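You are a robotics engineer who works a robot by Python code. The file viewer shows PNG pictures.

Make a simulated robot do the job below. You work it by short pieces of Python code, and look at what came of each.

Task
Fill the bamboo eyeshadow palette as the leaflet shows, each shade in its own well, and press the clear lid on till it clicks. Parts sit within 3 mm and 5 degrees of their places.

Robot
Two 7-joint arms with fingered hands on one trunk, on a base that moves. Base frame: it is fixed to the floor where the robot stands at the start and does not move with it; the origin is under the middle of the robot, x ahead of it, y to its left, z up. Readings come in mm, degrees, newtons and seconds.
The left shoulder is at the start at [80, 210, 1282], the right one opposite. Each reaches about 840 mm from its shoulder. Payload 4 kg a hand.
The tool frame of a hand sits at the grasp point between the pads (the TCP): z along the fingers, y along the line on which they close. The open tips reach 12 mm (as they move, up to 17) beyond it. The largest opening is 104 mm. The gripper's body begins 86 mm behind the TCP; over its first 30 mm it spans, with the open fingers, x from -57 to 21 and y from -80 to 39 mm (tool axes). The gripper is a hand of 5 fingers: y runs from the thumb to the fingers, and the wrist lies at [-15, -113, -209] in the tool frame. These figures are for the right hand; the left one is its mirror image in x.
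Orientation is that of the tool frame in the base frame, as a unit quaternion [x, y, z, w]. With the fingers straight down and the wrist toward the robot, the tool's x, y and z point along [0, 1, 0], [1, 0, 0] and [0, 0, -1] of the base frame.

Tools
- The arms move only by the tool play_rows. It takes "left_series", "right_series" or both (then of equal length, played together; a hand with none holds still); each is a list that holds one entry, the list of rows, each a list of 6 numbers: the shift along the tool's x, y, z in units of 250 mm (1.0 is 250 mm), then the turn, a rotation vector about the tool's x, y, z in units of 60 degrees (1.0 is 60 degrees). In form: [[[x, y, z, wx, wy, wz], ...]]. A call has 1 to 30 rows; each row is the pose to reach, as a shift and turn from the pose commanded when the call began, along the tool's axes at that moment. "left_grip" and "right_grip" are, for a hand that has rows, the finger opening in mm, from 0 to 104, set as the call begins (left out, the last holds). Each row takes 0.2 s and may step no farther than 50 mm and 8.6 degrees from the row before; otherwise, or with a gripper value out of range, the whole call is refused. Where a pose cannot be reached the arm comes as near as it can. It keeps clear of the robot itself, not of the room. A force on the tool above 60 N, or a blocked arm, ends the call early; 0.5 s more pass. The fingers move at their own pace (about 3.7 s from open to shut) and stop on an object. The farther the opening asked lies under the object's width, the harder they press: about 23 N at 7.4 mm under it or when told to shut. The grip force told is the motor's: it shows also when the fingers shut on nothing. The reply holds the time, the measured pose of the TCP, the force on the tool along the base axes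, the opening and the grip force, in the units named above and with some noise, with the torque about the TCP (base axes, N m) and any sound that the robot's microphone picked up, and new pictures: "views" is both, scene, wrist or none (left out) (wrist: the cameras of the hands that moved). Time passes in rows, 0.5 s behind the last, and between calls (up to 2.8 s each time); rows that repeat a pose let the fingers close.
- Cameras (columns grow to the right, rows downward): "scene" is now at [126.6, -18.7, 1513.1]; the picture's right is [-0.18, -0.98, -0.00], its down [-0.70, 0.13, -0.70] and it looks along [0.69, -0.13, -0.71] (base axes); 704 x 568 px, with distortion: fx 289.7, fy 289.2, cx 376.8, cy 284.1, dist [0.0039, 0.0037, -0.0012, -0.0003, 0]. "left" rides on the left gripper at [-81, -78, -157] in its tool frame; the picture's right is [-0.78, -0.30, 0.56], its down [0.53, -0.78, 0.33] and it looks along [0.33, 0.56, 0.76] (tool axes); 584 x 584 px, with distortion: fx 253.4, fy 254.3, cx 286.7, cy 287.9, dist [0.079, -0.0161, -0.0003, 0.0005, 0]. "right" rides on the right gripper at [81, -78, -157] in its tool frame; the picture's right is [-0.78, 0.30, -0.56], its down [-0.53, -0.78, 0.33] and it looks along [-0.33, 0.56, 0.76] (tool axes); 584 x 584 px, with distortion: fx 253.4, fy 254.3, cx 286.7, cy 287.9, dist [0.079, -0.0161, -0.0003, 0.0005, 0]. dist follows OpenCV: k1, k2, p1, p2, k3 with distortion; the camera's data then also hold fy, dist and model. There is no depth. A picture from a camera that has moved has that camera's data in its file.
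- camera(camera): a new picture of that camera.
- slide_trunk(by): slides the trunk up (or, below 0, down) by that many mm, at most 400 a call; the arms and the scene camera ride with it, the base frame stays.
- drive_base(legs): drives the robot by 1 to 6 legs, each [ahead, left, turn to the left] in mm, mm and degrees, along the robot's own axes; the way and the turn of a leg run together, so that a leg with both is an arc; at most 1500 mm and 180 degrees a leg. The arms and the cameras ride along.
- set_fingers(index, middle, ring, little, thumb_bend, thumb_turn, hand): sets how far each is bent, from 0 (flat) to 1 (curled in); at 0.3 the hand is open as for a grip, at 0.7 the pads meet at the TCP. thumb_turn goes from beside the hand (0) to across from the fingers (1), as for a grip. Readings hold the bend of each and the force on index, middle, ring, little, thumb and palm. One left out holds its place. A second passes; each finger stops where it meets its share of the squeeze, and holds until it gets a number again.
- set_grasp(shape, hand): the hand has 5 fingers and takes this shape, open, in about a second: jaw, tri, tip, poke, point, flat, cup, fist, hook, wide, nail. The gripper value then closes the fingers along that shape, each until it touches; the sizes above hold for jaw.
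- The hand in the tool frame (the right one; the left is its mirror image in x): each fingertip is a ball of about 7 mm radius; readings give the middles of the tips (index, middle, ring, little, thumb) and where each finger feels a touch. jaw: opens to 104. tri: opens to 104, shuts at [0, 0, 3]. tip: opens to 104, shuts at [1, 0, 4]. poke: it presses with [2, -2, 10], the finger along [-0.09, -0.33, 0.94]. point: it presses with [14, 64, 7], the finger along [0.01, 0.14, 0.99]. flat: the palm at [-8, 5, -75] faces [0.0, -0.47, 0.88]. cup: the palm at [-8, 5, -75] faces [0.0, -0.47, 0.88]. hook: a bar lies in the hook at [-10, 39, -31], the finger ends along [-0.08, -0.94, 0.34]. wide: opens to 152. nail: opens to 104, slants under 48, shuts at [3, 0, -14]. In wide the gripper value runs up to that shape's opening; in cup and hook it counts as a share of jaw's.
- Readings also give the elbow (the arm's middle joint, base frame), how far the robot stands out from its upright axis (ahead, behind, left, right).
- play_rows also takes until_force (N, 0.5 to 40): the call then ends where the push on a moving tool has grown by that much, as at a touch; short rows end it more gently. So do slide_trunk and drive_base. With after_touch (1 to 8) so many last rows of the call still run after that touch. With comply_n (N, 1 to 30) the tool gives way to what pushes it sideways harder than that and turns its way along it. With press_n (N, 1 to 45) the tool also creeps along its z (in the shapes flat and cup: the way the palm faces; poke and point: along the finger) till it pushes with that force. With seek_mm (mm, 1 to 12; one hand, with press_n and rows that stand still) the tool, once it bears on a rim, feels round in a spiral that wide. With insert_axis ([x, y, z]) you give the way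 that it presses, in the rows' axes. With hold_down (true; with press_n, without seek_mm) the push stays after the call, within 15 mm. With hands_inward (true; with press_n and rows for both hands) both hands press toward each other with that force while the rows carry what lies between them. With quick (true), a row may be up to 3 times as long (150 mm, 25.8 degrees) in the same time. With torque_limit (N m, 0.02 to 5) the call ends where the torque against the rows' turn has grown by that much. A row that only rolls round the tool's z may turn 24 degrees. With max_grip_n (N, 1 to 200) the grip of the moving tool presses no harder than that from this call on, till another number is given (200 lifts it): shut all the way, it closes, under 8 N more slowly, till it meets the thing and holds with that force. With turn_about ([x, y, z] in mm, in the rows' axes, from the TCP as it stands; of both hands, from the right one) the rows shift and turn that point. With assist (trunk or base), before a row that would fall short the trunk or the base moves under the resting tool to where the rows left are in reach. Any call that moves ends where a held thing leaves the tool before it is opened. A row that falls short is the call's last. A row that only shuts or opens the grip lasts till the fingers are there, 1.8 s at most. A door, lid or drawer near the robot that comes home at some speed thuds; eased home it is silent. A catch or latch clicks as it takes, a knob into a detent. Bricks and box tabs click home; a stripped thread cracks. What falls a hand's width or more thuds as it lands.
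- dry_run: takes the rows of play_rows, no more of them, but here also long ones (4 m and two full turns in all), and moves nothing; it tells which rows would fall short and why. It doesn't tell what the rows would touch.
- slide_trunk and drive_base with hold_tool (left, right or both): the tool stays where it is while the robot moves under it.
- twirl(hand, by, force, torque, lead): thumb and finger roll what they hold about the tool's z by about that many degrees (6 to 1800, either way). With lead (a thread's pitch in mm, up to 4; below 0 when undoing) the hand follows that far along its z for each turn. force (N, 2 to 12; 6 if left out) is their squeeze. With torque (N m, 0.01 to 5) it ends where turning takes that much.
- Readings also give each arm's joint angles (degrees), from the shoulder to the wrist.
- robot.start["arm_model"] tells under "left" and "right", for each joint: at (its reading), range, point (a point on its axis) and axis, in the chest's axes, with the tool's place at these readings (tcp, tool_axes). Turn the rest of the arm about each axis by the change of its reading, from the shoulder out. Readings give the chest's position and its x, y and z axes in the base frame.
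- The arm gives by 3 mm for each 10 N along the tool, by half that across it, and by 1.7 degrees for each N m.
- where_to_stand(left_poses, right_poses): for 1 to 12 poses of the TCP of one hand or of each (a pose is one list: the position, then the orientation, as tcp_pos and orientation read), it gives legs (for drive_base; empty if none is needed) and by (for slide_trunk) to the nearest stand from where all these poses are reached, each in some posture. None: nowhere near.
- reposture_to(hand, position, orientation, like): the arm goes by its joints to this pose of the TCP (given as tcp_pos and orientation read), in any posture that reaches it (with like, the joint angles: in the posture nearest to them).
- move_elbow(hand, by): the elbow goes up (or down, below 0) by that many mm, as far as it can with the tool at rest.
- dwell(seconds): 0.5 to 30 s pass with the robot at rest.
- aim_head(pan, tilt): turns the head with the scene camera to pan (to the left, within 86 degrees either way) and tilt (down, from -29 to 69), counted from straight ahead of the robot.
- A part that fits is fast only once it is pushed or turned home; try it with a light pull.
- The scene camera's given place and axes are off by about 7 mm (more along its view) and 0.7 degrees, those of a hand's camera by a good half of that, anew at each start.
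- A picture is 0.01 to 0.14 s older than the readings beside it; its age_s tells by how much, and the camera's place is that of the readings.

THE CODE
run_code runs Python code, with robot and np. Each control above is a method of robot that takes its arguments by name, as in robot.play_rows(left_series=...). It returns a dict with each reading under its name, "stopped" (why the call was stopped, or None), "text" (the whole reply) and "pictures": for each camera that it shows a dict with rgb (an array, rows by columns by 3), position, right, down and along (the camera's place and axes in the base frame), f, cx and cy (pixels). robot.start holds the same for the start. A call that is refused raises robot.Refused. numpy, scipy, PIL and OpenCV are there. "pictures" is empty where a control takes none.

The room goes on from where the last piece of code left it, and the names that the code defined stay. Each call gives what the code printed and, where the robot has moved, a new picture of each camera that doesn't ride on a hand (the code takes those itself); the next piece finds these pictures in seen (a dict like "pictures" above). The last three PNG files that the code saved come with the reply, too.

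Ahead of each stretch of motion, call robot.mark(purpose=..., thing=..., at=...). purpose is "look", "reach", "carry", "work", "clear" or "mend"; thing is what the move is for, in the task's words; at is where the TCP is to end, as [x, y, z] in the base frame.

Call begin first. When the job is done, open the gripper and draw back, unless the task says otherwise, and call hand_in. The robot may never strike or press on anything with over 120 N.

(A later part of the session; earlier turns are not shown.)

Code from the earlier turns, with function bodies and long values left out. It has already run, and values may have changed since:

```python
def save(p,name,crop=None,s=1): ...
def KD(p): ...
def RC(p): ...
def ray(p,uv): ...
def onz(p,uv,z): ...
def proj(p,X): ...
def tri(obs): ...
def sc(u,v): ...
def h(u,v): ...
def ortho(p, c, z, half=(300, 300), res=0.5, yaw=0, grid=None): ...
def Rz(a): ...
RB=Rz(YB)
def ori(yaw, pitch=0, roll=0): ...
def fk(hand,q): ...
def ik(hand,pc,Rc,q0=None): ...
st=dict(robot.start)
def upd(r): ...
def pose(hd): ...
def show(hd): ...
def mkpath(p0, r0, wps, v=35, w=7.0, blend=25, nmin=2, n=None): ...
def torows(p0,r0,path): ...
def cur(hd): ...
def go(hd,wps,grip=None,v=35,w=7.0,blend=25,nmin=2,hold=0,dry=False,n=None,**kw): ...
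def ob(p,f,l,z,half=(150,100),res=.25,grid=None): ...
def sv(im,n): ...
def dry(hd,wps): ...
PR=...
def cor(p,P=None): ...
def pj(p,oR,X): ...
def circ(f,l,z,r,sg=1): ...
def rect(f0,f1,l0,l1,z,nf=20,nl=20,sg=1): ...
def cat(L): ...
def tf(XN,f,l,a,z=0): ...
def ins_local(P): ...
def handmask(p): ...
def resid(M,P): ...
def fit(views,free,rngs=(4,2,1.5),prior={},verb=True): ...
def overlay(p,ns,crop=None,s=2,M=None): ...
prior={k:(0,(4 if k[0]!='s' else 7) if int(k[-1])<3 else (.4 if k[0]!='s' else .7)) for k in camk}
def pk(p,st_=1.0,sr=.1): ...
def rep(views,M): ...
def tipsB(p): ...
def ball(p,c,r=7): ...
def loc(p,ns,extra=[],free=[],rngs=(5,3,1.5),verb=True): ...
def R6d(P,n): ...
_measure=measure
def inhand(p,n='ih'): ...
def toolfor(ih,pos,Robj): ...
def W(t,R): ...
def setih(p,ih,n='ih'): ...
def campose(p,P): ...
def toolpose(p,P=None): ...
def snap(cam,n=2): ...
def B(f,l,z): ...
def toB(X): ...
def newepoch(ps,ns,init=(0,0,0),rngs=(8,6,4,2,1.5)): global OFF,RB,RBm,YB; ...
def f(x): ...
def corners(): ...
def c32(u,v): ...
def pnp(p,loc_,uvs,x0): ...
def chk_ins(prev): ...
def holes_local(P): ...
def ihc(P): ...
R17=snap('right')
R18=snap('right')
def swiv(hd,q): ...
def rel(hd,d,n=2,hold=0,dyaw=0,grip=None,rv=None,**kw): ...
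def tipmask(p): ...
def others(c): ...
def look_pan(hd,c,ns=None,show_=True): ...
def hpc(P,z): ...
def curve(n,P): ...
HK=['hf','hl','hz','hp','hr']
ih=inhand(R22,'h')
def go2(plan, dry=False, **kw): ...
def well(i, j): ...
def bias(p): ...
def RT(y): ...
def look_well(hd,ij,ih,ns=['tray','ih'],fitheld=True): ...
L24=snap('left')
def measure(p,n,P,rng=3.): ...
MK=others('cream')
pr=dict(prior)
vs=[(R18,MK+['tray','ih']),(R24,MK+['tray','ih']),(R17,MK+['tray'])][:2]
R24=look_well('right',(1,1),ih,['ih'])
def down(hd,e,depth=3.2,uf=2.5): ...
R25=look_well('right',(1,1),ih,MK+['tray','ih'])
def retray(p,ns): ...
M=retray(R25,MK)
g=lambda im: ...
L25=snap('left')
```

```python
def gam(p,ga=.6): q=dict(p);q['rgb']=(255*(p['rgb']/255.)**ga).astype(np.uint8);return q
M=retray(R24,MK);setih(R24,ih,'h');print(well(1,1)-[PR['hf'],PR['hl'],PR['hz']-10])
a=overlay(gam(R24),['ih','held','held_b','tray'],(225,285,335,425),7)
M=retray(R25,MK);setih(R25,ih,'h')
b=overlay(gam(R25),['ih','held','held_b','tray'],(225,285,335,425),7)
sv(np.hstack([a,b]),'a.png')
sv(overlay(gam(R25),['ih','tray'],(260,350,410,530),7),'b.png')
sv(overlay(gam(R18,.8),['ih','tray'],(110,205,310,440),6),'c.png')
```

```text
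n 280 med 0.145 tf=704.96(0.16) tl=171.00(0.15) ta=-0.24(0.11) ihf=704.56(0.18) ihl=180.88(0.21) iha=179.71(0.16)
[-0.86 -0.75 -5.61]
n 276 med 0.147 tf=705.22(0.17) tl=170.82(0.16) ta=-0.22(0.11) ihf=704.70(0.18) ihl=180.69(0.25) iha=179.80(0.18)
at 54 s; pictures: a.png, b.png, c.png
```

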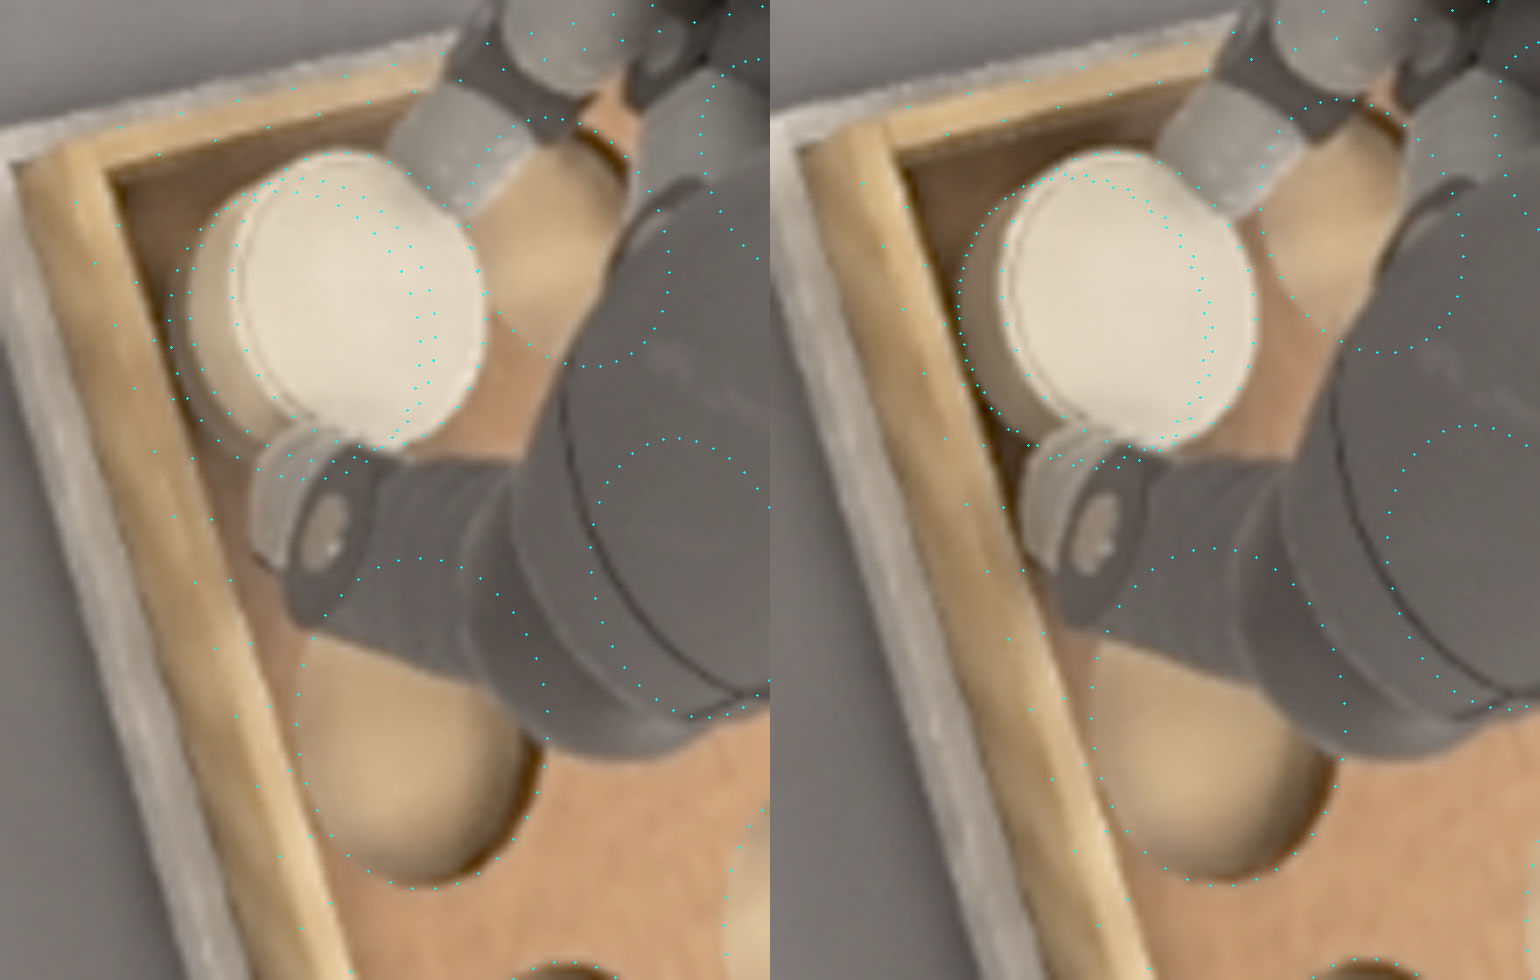

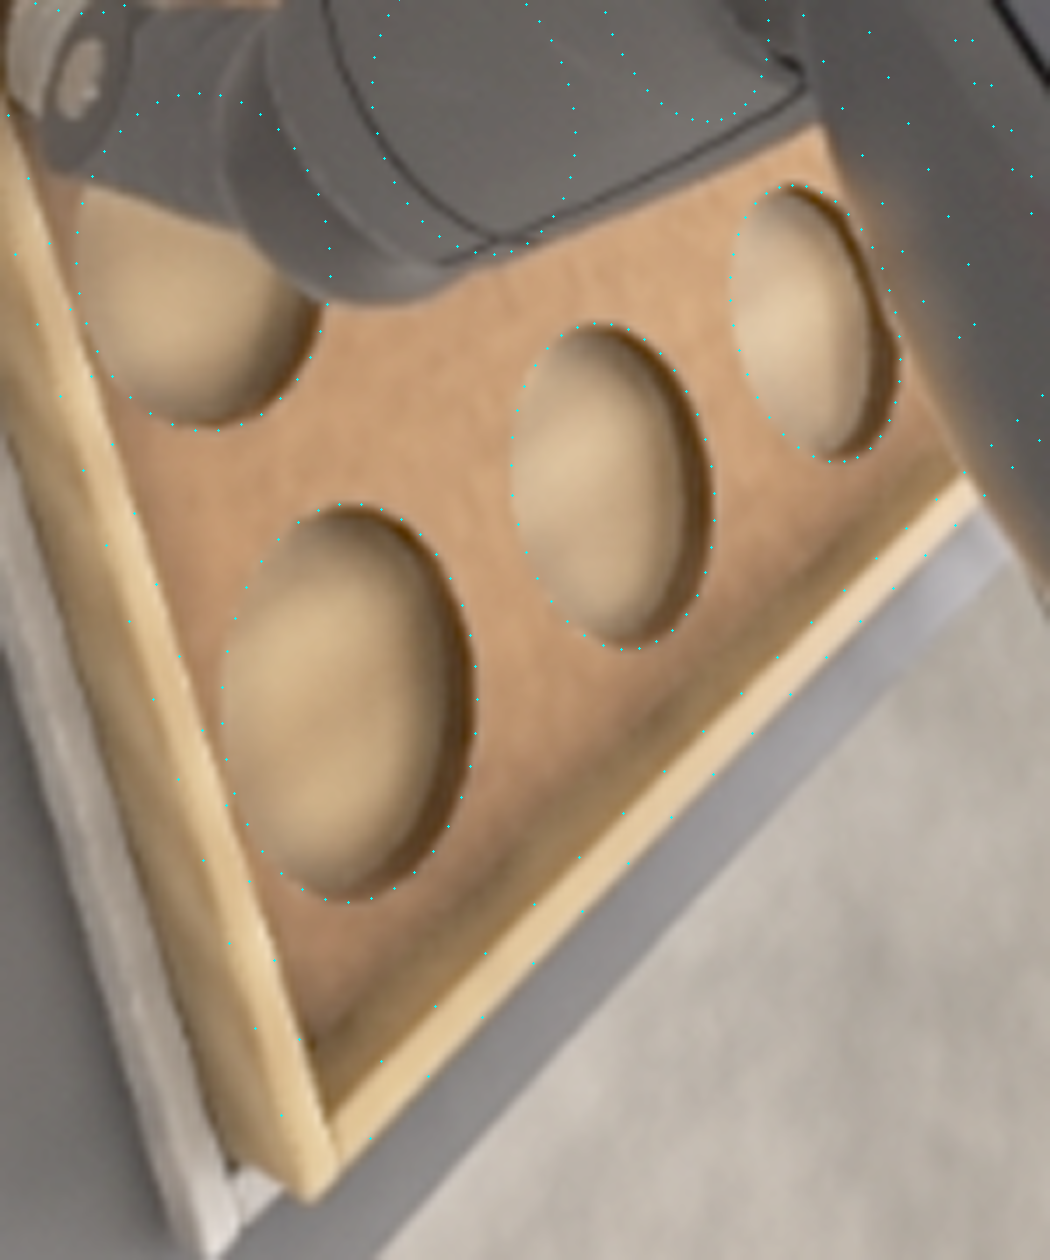

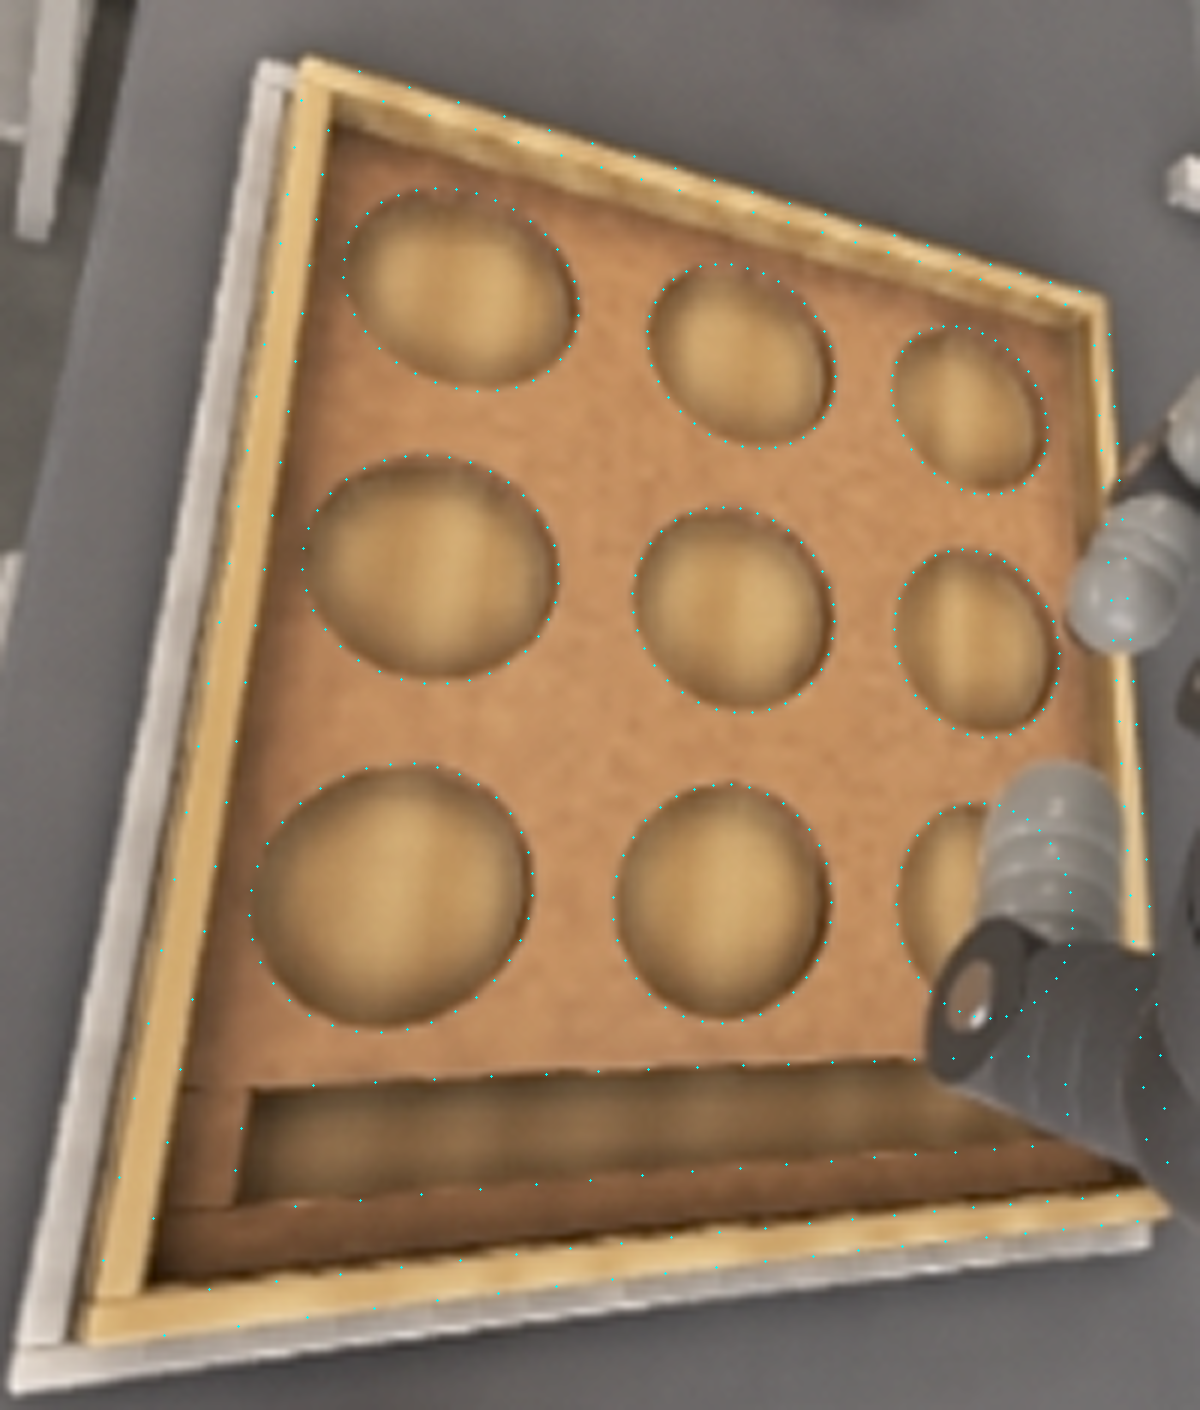

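```python
p0,r0=cur('right')
r=go('right',[(p0+RB.apply([-.6,-.4,.3]),r0),(p0+RB.apply([-.6,-.4,-3.2]),r0)],v=1.5,blend=.1,until_force=3)
R26=look_well('right',(1,1),ih,MK+['tray','ih']);print(st['right_touch'])
M=retray(R26,MK);setih(R26,ih,'h');print(well(1,1)-[PR['hf'],PR['hl'],PR['hz']-10])
sv(overlay(gam(R26),['ih','held','held_b','tray'],(225,285,335,425),7),'a.png')
```

```text
right t 55.7 B [744.51 222.1  931.4 ] ypr [-45.12  -0.11  -0.02] F [0.5, 0.8, -0.3] w 28.0 gf 4.7 ff [5.0, 0.0, 0.0, 0.1, 4.5, 0.1] stop stopped in row 4 (right hand): the force on the tool changed by as much as was asked; the commanded pose now lies on the row's line, as far along as the tool got
  > right joints allow a turn about the tool's z of: [40.0, -100.0]
  > stopped in row 4 (right hand): the force on the tool changed by as much as was asked; the commanded pose now lies on the row's line, as far along as the tool got
n 271 med 0.16 tool [744.82 220.53 932.65] [-45.13  -0.03   0.02] off [ 0.75 -0.14  0.94 -0.09  0.04  0.07]
 held n 13 med 0.05 slip [0.58 0.15 0.  ]
 well - pan bottom [ 0.52  0.66 -0.04] (rigid [ 1.09  0.81 -0.04] ) tips [757.88 206.28 928.96] [731.14 236.25 930.34]
[[0.8, 16.0, 4.6], None, None, None, [2.1, -15.6, 3.1]]
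n 281 med 0.153 tf=705.37(0.17) tl=170.77(0.15) ta=-0.12(0.11) ihf=704.91(0.17) ihl=180.92(0.20) iha=179.79(0.17)
[1.24 1.02 0.04]
at 56 s; pictures: scene, a.png
```

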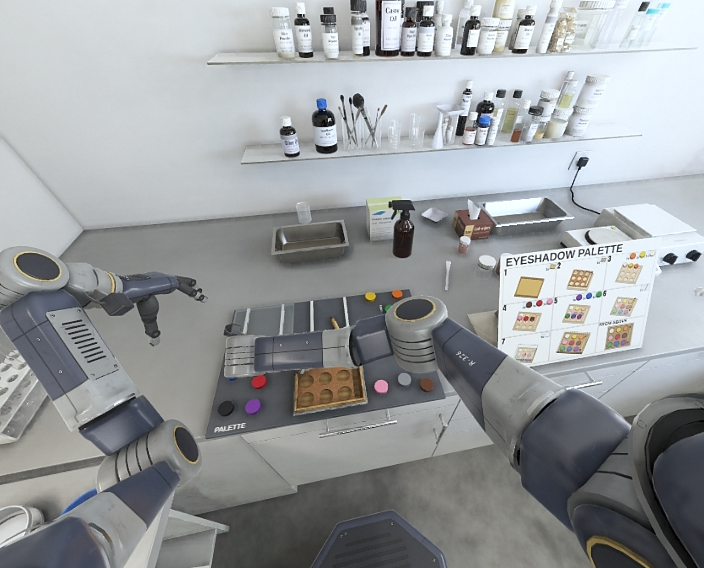

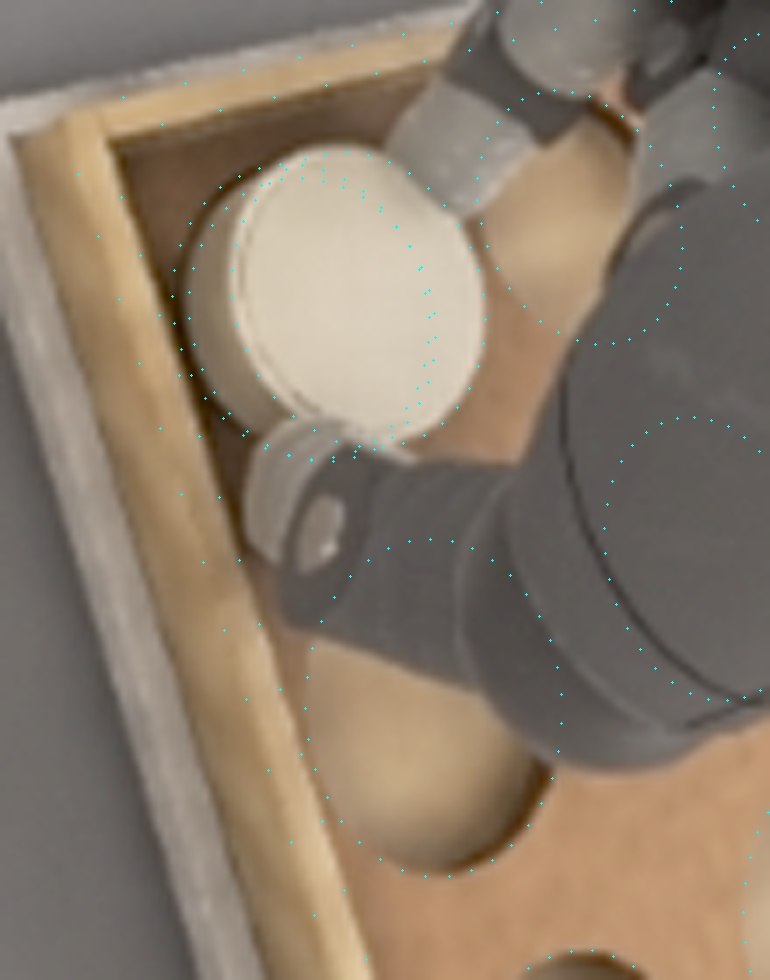

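```python
r=rel('right',(1.0,1.1,0),6,hold=2,press_n=2.5)
R27=look_well('right',(1,1),ih,MK+['tray','ih']);print(st['right_touch'])
M=retray(R27,MK);setih(R27,ih,'h');print(well(1,1)-[PR['hf'],PR['hl'],PR['hz']-10])
sv(overlay(gam(R27),['ih','held','held_b','tray'],(225,285,335,425),7),'a.png')
```

```text
right t 57.4 B [746.14 221.79 931.  ] ypr [-45.12  -0.11  -0.02] F [-0.8, -0.7, 2.5] w 26.0 gf 4.6 ff [7.1, 0.0, 0.0, 0.1, 5.1, 0.0] stop None
  tips [-0.8, 19.3, 3.7] [-0.4, -20.6, 3.2] M [-0.03, 0.03, 0.0]
  > right_mean force: [-1.06, -0.04, 2.64]
  > right_touch: [[0.5, 17.1, 6.9], -, -, -, [0.8, -15.8, 3.8]]
n 275 med 0.16 tool [746.57 220.89 932.5 ] [-45.13  -0.09  -0.05] off [ 0.24  0.85  0.21 -0.06 -0.06  0.06]
 held n 14 med 0.06 slip [-0.03 -0.08 -0.  ]
 well - pan bottom [-0.4   0.77  0.11] (rigid [-0.44  0.7   0.11] ) tips [759.62 206.64 928.83] [731.75 235.2  929.27]
[[0.5, 17.1, 6.9], None, None, None, [0.8, -15.8, 3.8]]
n 284 med 0.154 tf=705.40(0.16) tl=170.88(0.15) ta=-0.19(0.11) ihf=705.01(0.17) ihl=180.86(0.23) iha=179.75(0.16)
[-0.39  0.55  0.14]
at 57 s; pictures: scene, a.png
```

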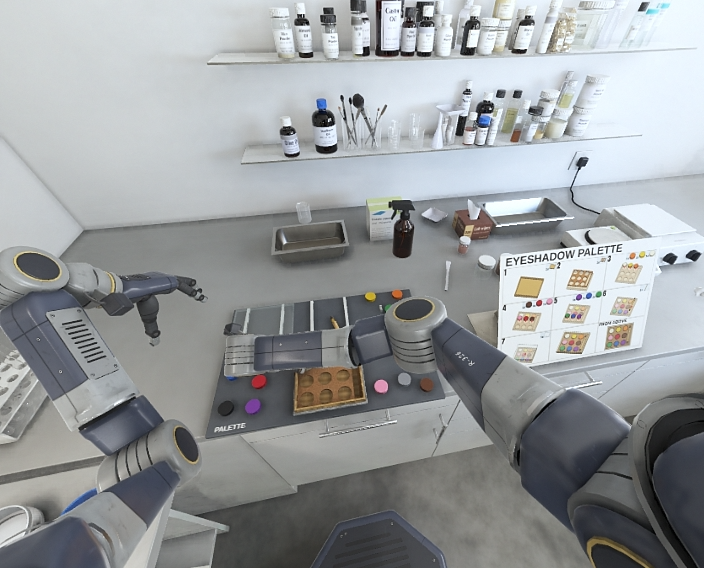

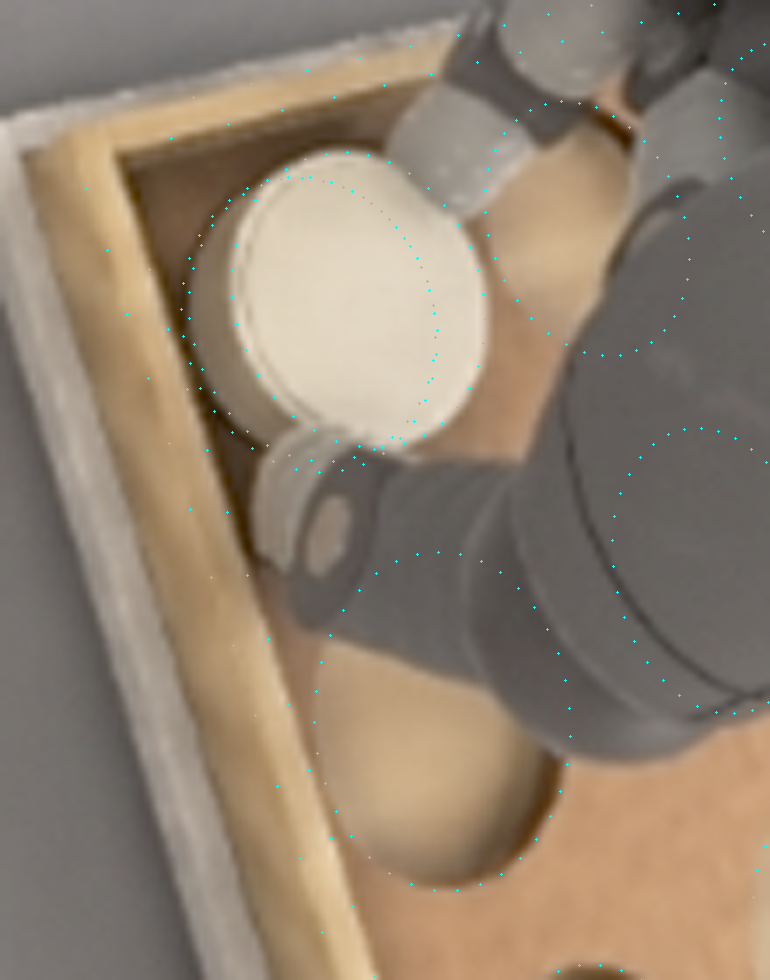

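```python
r=rel('right',(-.45,.35,.5),1)
R28=look_well('right',(1,1),ih,MK+['tray','ih']);print(st['right_touch'])
```

```text
right t 57.7 B [746.1  221.88 931.  ] ypr [-45.12  -0.11  -0.02] F [-1.4, -1.4, 2.5] w 26.0 gf 5.0 ff [6.9, 0.1, 0.0, 0.0, 5.0, 0.1] stop None
  tips [-0.8, 19.3, 3.7] [-0.4, -20.6, 3.2] M [-0.09, -0.03, 0.04]
  > right_touch: [[0.7, 17.0, 5.5], -, -, -, [0.9, -16.2, 3.1]]
n 273 med 0.15 tool [746.6  220.94 932.5 ] [-45.14  -0.1   -0.04] off [ 0.28  0.8   0.11 -0.06 -0.06  0.06]
 held n 14 med 0.06 slip [-0.04 -0.08 -0.  ]
 well - pan bottom [-0.3   0.62  0.11] (rigid [-0.34  0.54  0.11] ) tips [759.65 206.69 928.84] [731.78 235.25 929.27]
[[0.7, 17.0, 5.5], None, None, None, [0.9, -16.2, 3.1]]
at 58 s; pictures: scene, a.png
```

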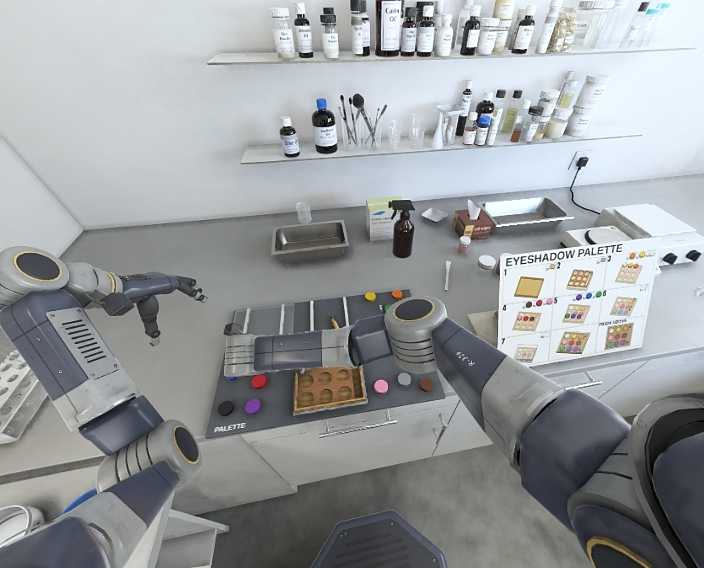

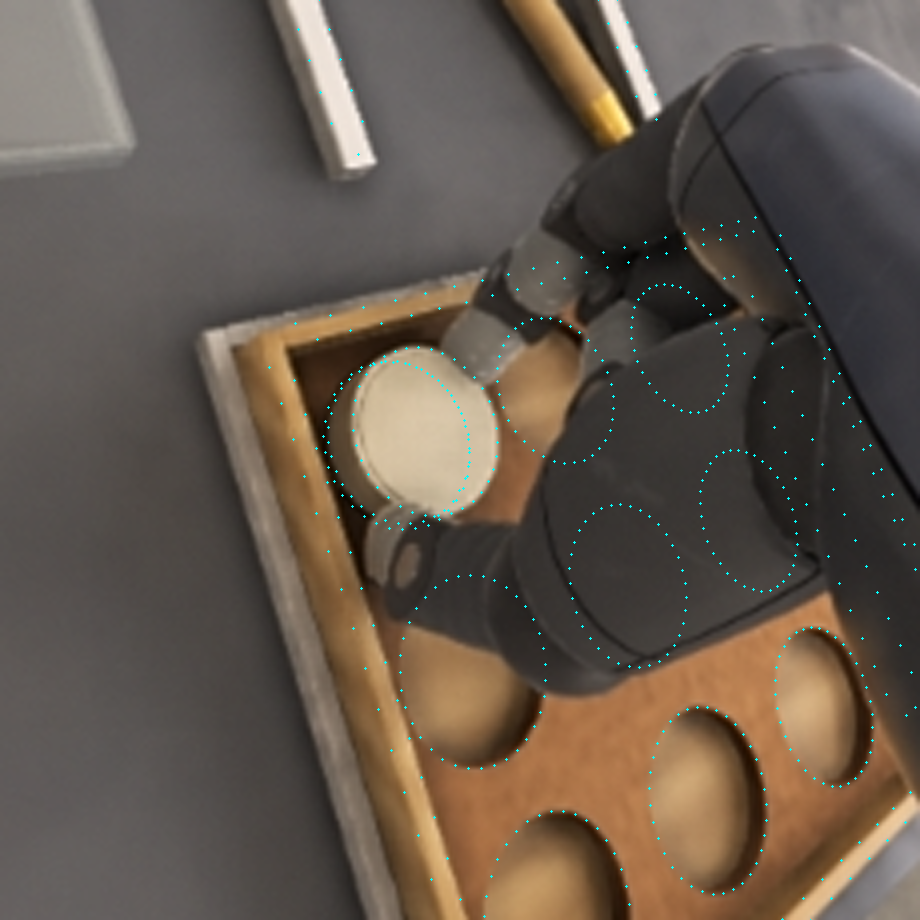

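```python
robot.mark(purpose='clear',thing='cream shade',at=B(746,221,960).tolist())
r=rel('right',(0,0,0),1,grip=33)
R29=look_well('right',(1,1),ih,MK+['tray','ih'],fitheld=False);print(st.get('right_touch'))
def seated(p,ij,crop=None):
    w=well(*ij);PR.update(hf=w[0],hl=w[1],hz=926.6,hp=0.,hr=0.,ha=0.)
    a=overlay(gam(p),['ih','held'],crop or (215,285,345,415),6)
    pr=dict(prior);pr.update(hf=(w[0],.5),hl=(w[1],.5))
    M=fit([(p,['held'])],HK,(3,2,1.5),pr);print('well',w);sv(a,'a.png')
seated(R29,(1,1))
```

```text
right t 58.8 B [746.46 221.8  931.1 ] ypr [-45.12  -0.11  -0.02] F [0.4, -0.3, 1.3] w 33.5 gf 0.1 ff [1.1, 0.0, 0.0, 0.0, 1.0, 0.1] stop None
  tips [0.1, 22.9, 3.6] [-0.8, -24.9, 3.5] M [-0.02, -0.02, 0.03]
  > right_mean force: [-0.27, -0.03, 1.99]
  > right_touch: [[2.9, 25.3, 11.7], -, -, -, [3.2, -30.0, 9.5]]
n 271 med 0.15 tool [746.43 221.68 932.33] [-45.12  -0.02   0.05] off [ 0.17  0.31 -0.53 -0.01  0.    0.02]
 well - pan bottom [-0.17 -0.22  0.28] (rigid [-0.17 -0.22  0.28] ) tips [762.66 205.53 928.74] [728.29 238.76 928.82]
[[2.9, 25.3, 11.7], None, None, None, [3.2, -30.0, 9.5]]
n 17 med 0.05 hf=748.88(0.25) hl=224.49(0.49) hz=925.98(0.98) hp=0.99(2.96) hr=-1.30(3.96)
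well [749.05 224.52 920.78]
at 59 s; pictures: scene, a.png
```

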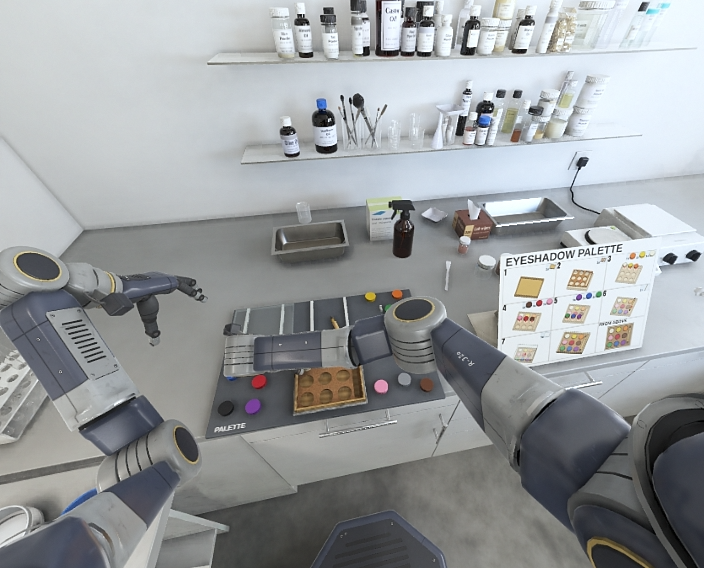

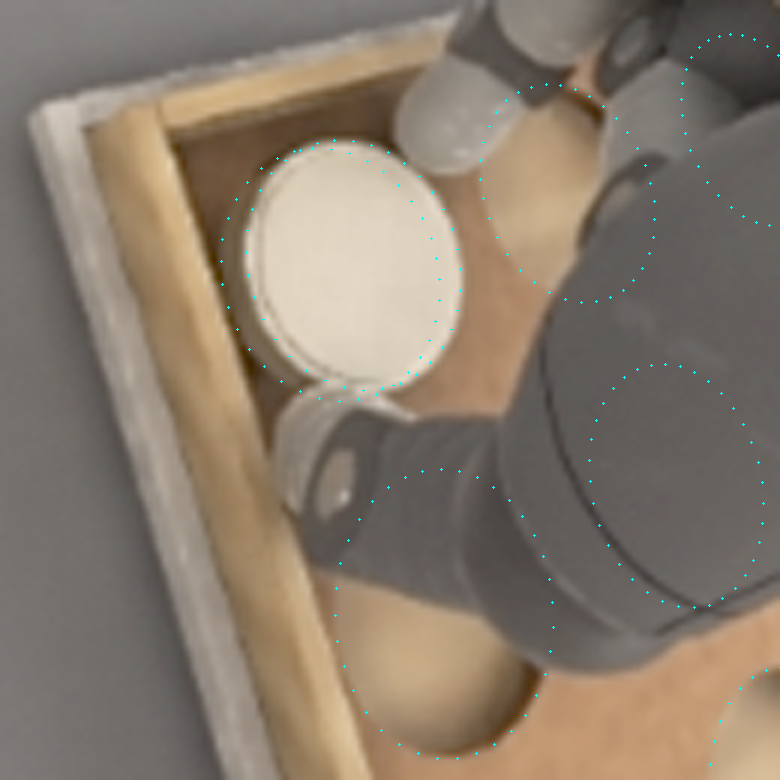

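```python
FILLED=[(1,1)]
def approach(hd,c,yaw,off=0.,first=True,extra=None,hover=944):
    p0,r0=cur(hd);t=np.array([PR[c+'f'],PR[c+'l'],hover])-RT(yaw)@[off,-.3,0]
    robot.mark(purpose='reach',thing=c+' shade',at=B(t[0],t[1],925).tolist())
    wps=([(p0+RB.apply([0,0,12]),r0),(p0+RB.apply([0,0,38]),r0)] if first else [])+[(B(t[0],t[1],966),ori(yaw)),(B(*t),ori(yaw))]
    return wps
wps=approach('right','yellow',15);dry('right',wps+[(B(952.6,30,924),ori(15))])
robot.mark(purpose='clear',thing='cream shade',at=B(746,221,945).tolist())
r=rel('right',(0,0,14),2)
def reach(hd,c,yaw,off=0.,**kw):
    p0,r0=cur(hd);wps=approach(hd,c,yaw,off,False)
    z=toB(p0)[2]
    if z<960:wps=[(p0+RB.apply([0,0,966-z])+.12*(wps[0][0]-p0)*[1,1,0],r0)]+wps
    return go(hd,wps,grip=42,v=32,blend=14,**kw)
r=reach('right','yellow',15)
P_=look_pan('right','yellow');print(st['right_joint angles'])
sv(overlay(P_,['yellow','r0','r1','tray','orange','green']),'b.png')
```

```text
every row is in reach
right fingertips at the last pose, as now bent (base frame): [[915.0, -303.0, 919.0], [888.0, -308.0, 980.0], [884.0, -324.0, 987.0], [882.0, -336.0, 992.0], [868.0, -298.0, 920.0]]
right t 59.7 B [745.12 222.99 944.5 ] ypr [-45.12  -0.11  -0.02] F [-1.3, -0.3, 0.5] w 34.7 gf 0.0 ff [0.1, 0.1, 0.0, 0.1, 0.0, 0.1] stop None
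  tips [-0.6, 24.0, 3.6] [0.7, -25.6, 2.7] M [0.0, -0.02, 0.01]
right t 63.3 B [953.44  29.72 942.8 ] ypr [14.89 -0.09 -0.08] F [0.5, -0.4, -0.2] w 41.9 gf 0.1 ff [0.0, 0.1, 0.0, 0.0, 0.0, 0.1] stop None
  > right joints allow a turn about the tool's z of: [60.0, -10.0]
n 95 med 0.127 yellowf=952.93(0.24) yellowl=29.87(0.19)
tool [951.89  30.24 943.85] [14.97 -0.02 -0.08] off [ 0.57  1.43 -0.38  0.05 -0.04  0.03]
tips [978.68  36.88 939.56] [923.46  22.74 940.84] pan in tool [-0.6   0.9  21.18]
[15.2, 70.6, -95.6, 41.9, 65.3, -36.9, 24.6]
at 63 s; pictures: scene, a.png, b.png
```

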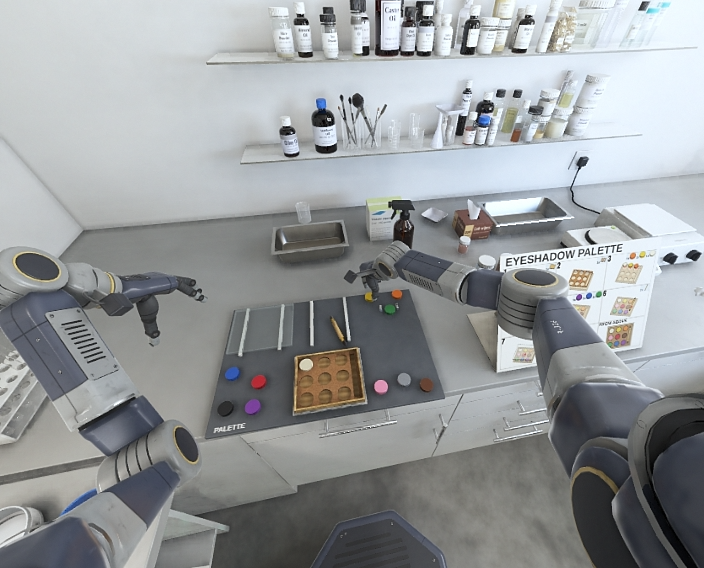

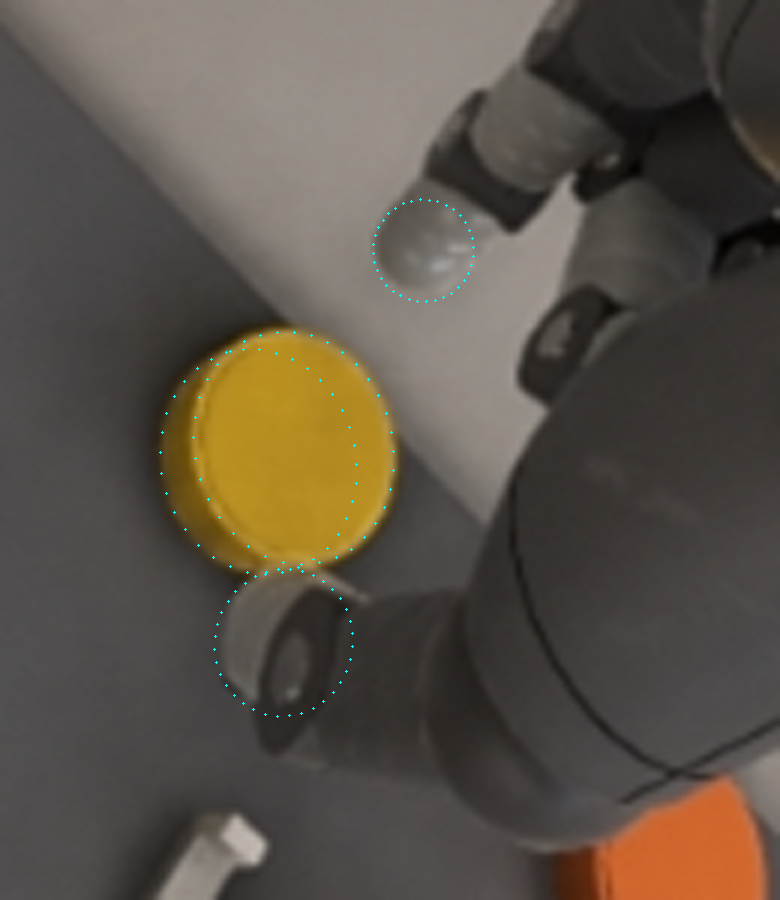

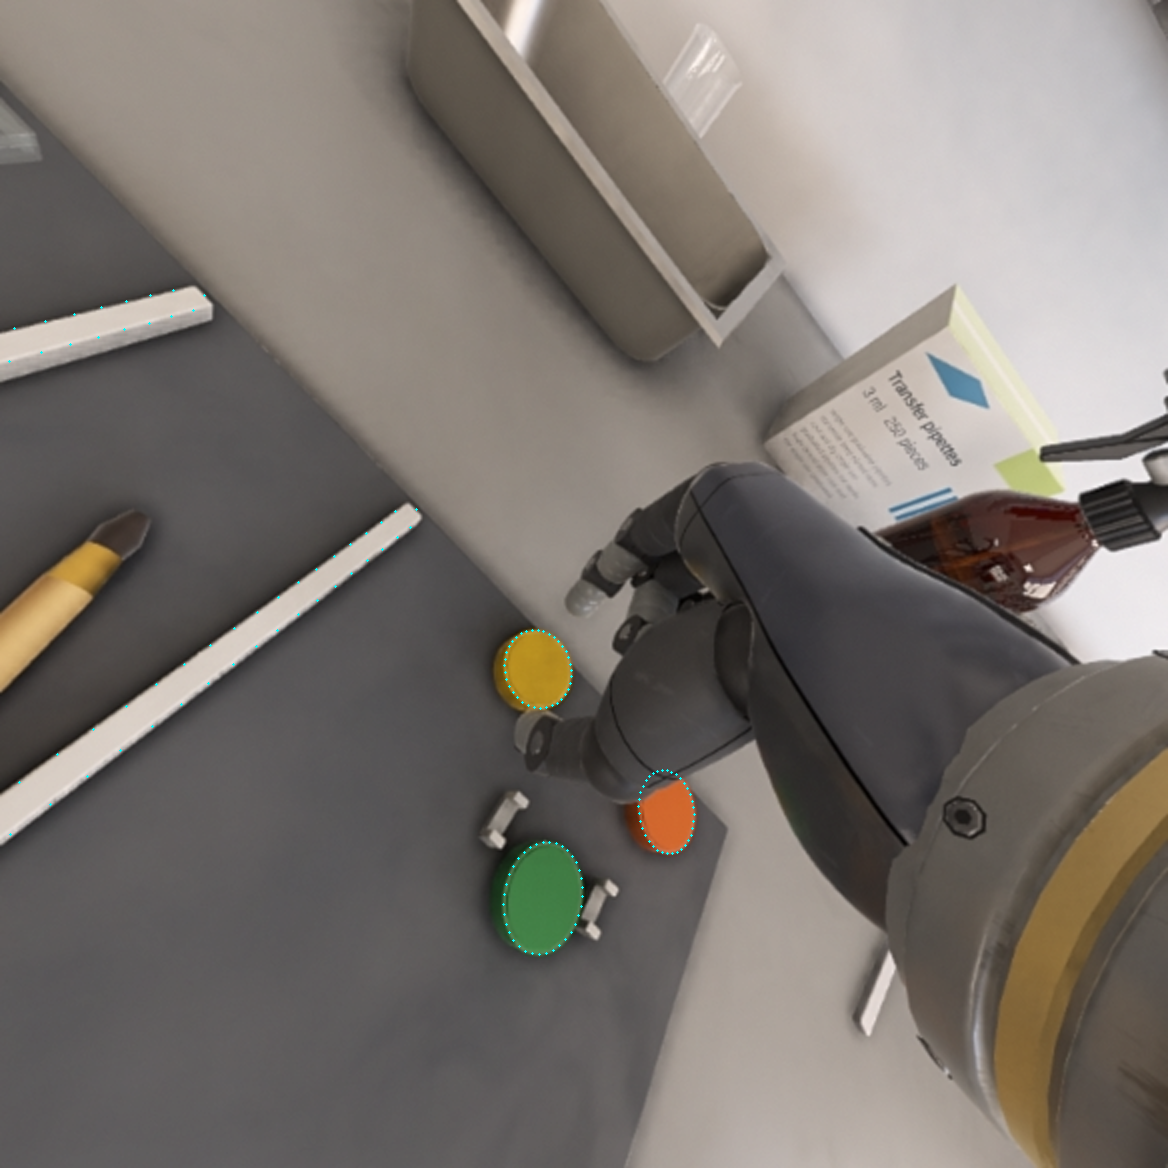

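```python
def grab(hd,c,p,want=(-.3,-.2,3.4)):
    t,R=toolpose(p);d=np.array([PR[c+'f'],PR[c+'l'],PR['zp']])-R@want-t
    assert np.hypot(*d[:2])<4,d
    p0,r0=cur(hd);go(hd,[(p0+RB.apply(d),r0)],v=9)
    q=look_pan(hd,c,show_=False)
    t,R=toolpose(q);d=np.array([PR[c+'f'],PR[c+'l'],PR['zp']])-R@want-t;print('residual',d)
    assert np.linalg.norm(d)<2.5
    rel(hd,d*(np.abs(d)>.7),1,grip=20,max_grip_n=5)
    q=look_pan(hd,c)
    PR.update(hf=PR[c+'f'],hl=PR[c+'l'],hz=PR['zp'],ha=0.,hp=0.,hr=0.)
    fit([(q,['held'])],['hf','hl'],(2,1.5),prior,False)
    ih=inhand(q,'h');print('in hand',ih[0]);return q,ih
G_,ih=grab('right','yellow',P_)
```

```text
right t 64.5 B [953.65  30.02 925.5 ] ypr [14.89  0.08 -0.09] F [0.8, 0.2, 0.1] w 41.9 gf 0.0 ff [0.1, 0.0, 0.1, 0.1, 0.0, 0.0] stop None
  > right joints allow a turn about the tool's z of: [60.0, 0.0]
n 95 med 0.103 yellowf=952.86(0.23) yellowl=29.98(0.19)
tool [953.31  30.48 926.15] [15.    0.05 -0.08] off [ 0.09  1.07  0.29  0.03 -0.03  0.03]
tips [980.1   37.13 921.83] [924.89  22.96 923.17] pan in tool [-0.36 -0.56  3.48]
residual [-0.33 -0.15 -0.08]
right t 65.8 B [953.61  30.11 925.8 ] ypr [14.89 -0.09 -0.08] F [-0.4, 0.5, -0.3] w 28.3 gf 4.9 ff [3.9, 0.0, 0.0, 0.1, 3.6, 0.0] stop None
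  tips [-0.3, 20.3, 4.2] [0.2, -22.0, 2.7] M [0.02, 0.0, 0.03]
  > right_mean force: [0.21, 0.07, 0.32]
  > right_touch: [[0.0, 15.1, 4.1], -, -, -, [0.7, -16.2, 4.8]]
n 88 med 0.12 yellowf=952.84(0.29) yellowl=29.88(0.20)
tool [953.26  30.44 926.38] [14.99  0.04 -0.08] off [ 0.19  0.99  0.23  0.03 -0.03  0.03]
tips [972.95  35.4  922.17] [931.96  24.94 923.7 ] pan in tool [-0.43 -0.55  3.72]
in hand [-0.27 -0.77  3.72]
at 66 s; pictures: scene, a.png
```

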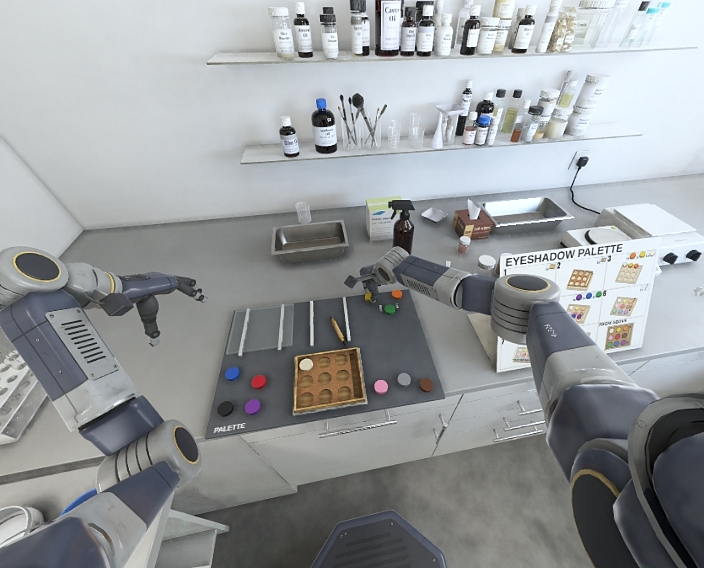

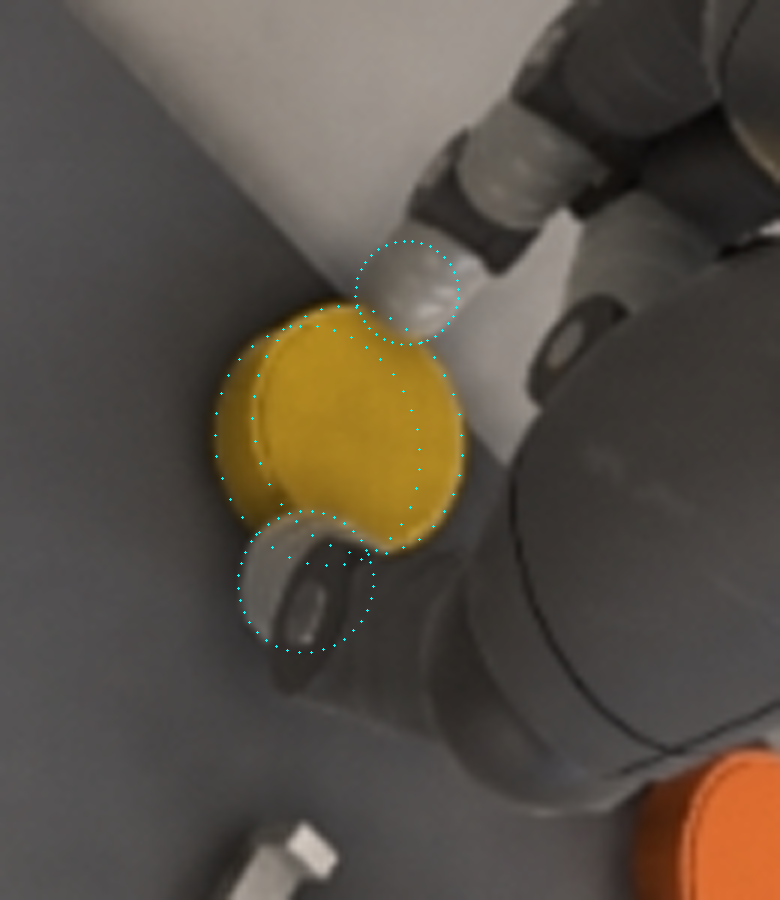

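```python
def carry(hd,c,ij,yaw,ih,q,hov=4.5,dry_=False):
    global MK
    MK=others(c)
    p0,r0=cur(hd);t=well(*ij)+[0,0,10+hov]-RT(yaw)@ih[0]+bias(q)*[.5,.5,1]
    robot.mark(purpose='carry',thing=c+' shade',at=B(t[0],t[1],t[2]-hov-2).tolist())
    top=B(t[0],t[1],962);z=toB(p0)[2]
    wps=[(p0+RB.apply([0,0,962-z])+.06*(top-p0)*[1,1,0],r0),(top,ori(yaw)),(B(*t),ori(yaw))]
    r=go(hd,wps,v=24,blend=12,dry=dry_)
    if not dry_:print(st[hd+'_joint angles'])
    return r
carry('right','yellow',(1,0),58,ih,G_)
W_=look_well('right',(1,0),ih,['tray','ih'])
```

```text
right t 69.2 B [749.15 181.22 938.2 ] ypr [58.21 -0.36  0.05] F [0.5, -0.3, 0.1] w 27.8 gf 5.2 ff [3.7, 0.1, 0.0, 0.0, 3.4, 0.0] stop None
  > right joints allow a turn about the tool's z of: [160.0, 0.0]
[19.4, 68.5, -105.1, 77.7, 63.4, -34.7, 12.1]
n 276 med 0.21 tool [749.53 181.25 938.96] [58.14 -0.29  0.03] off [0.95 0.38 1.2  0.03 0.03 0.02]
 held n 14 med 0.09 slip [-0.27 -0.28 -0.  ]
 well - pan bottom [-0.25  0.41 -4.45] (rigid [-0.52  0.13 -4.45] ) tips [760.51 198.36 934.86] [737.75 162.68 936.14]
at 69 s; pictures: scene, a.png
```

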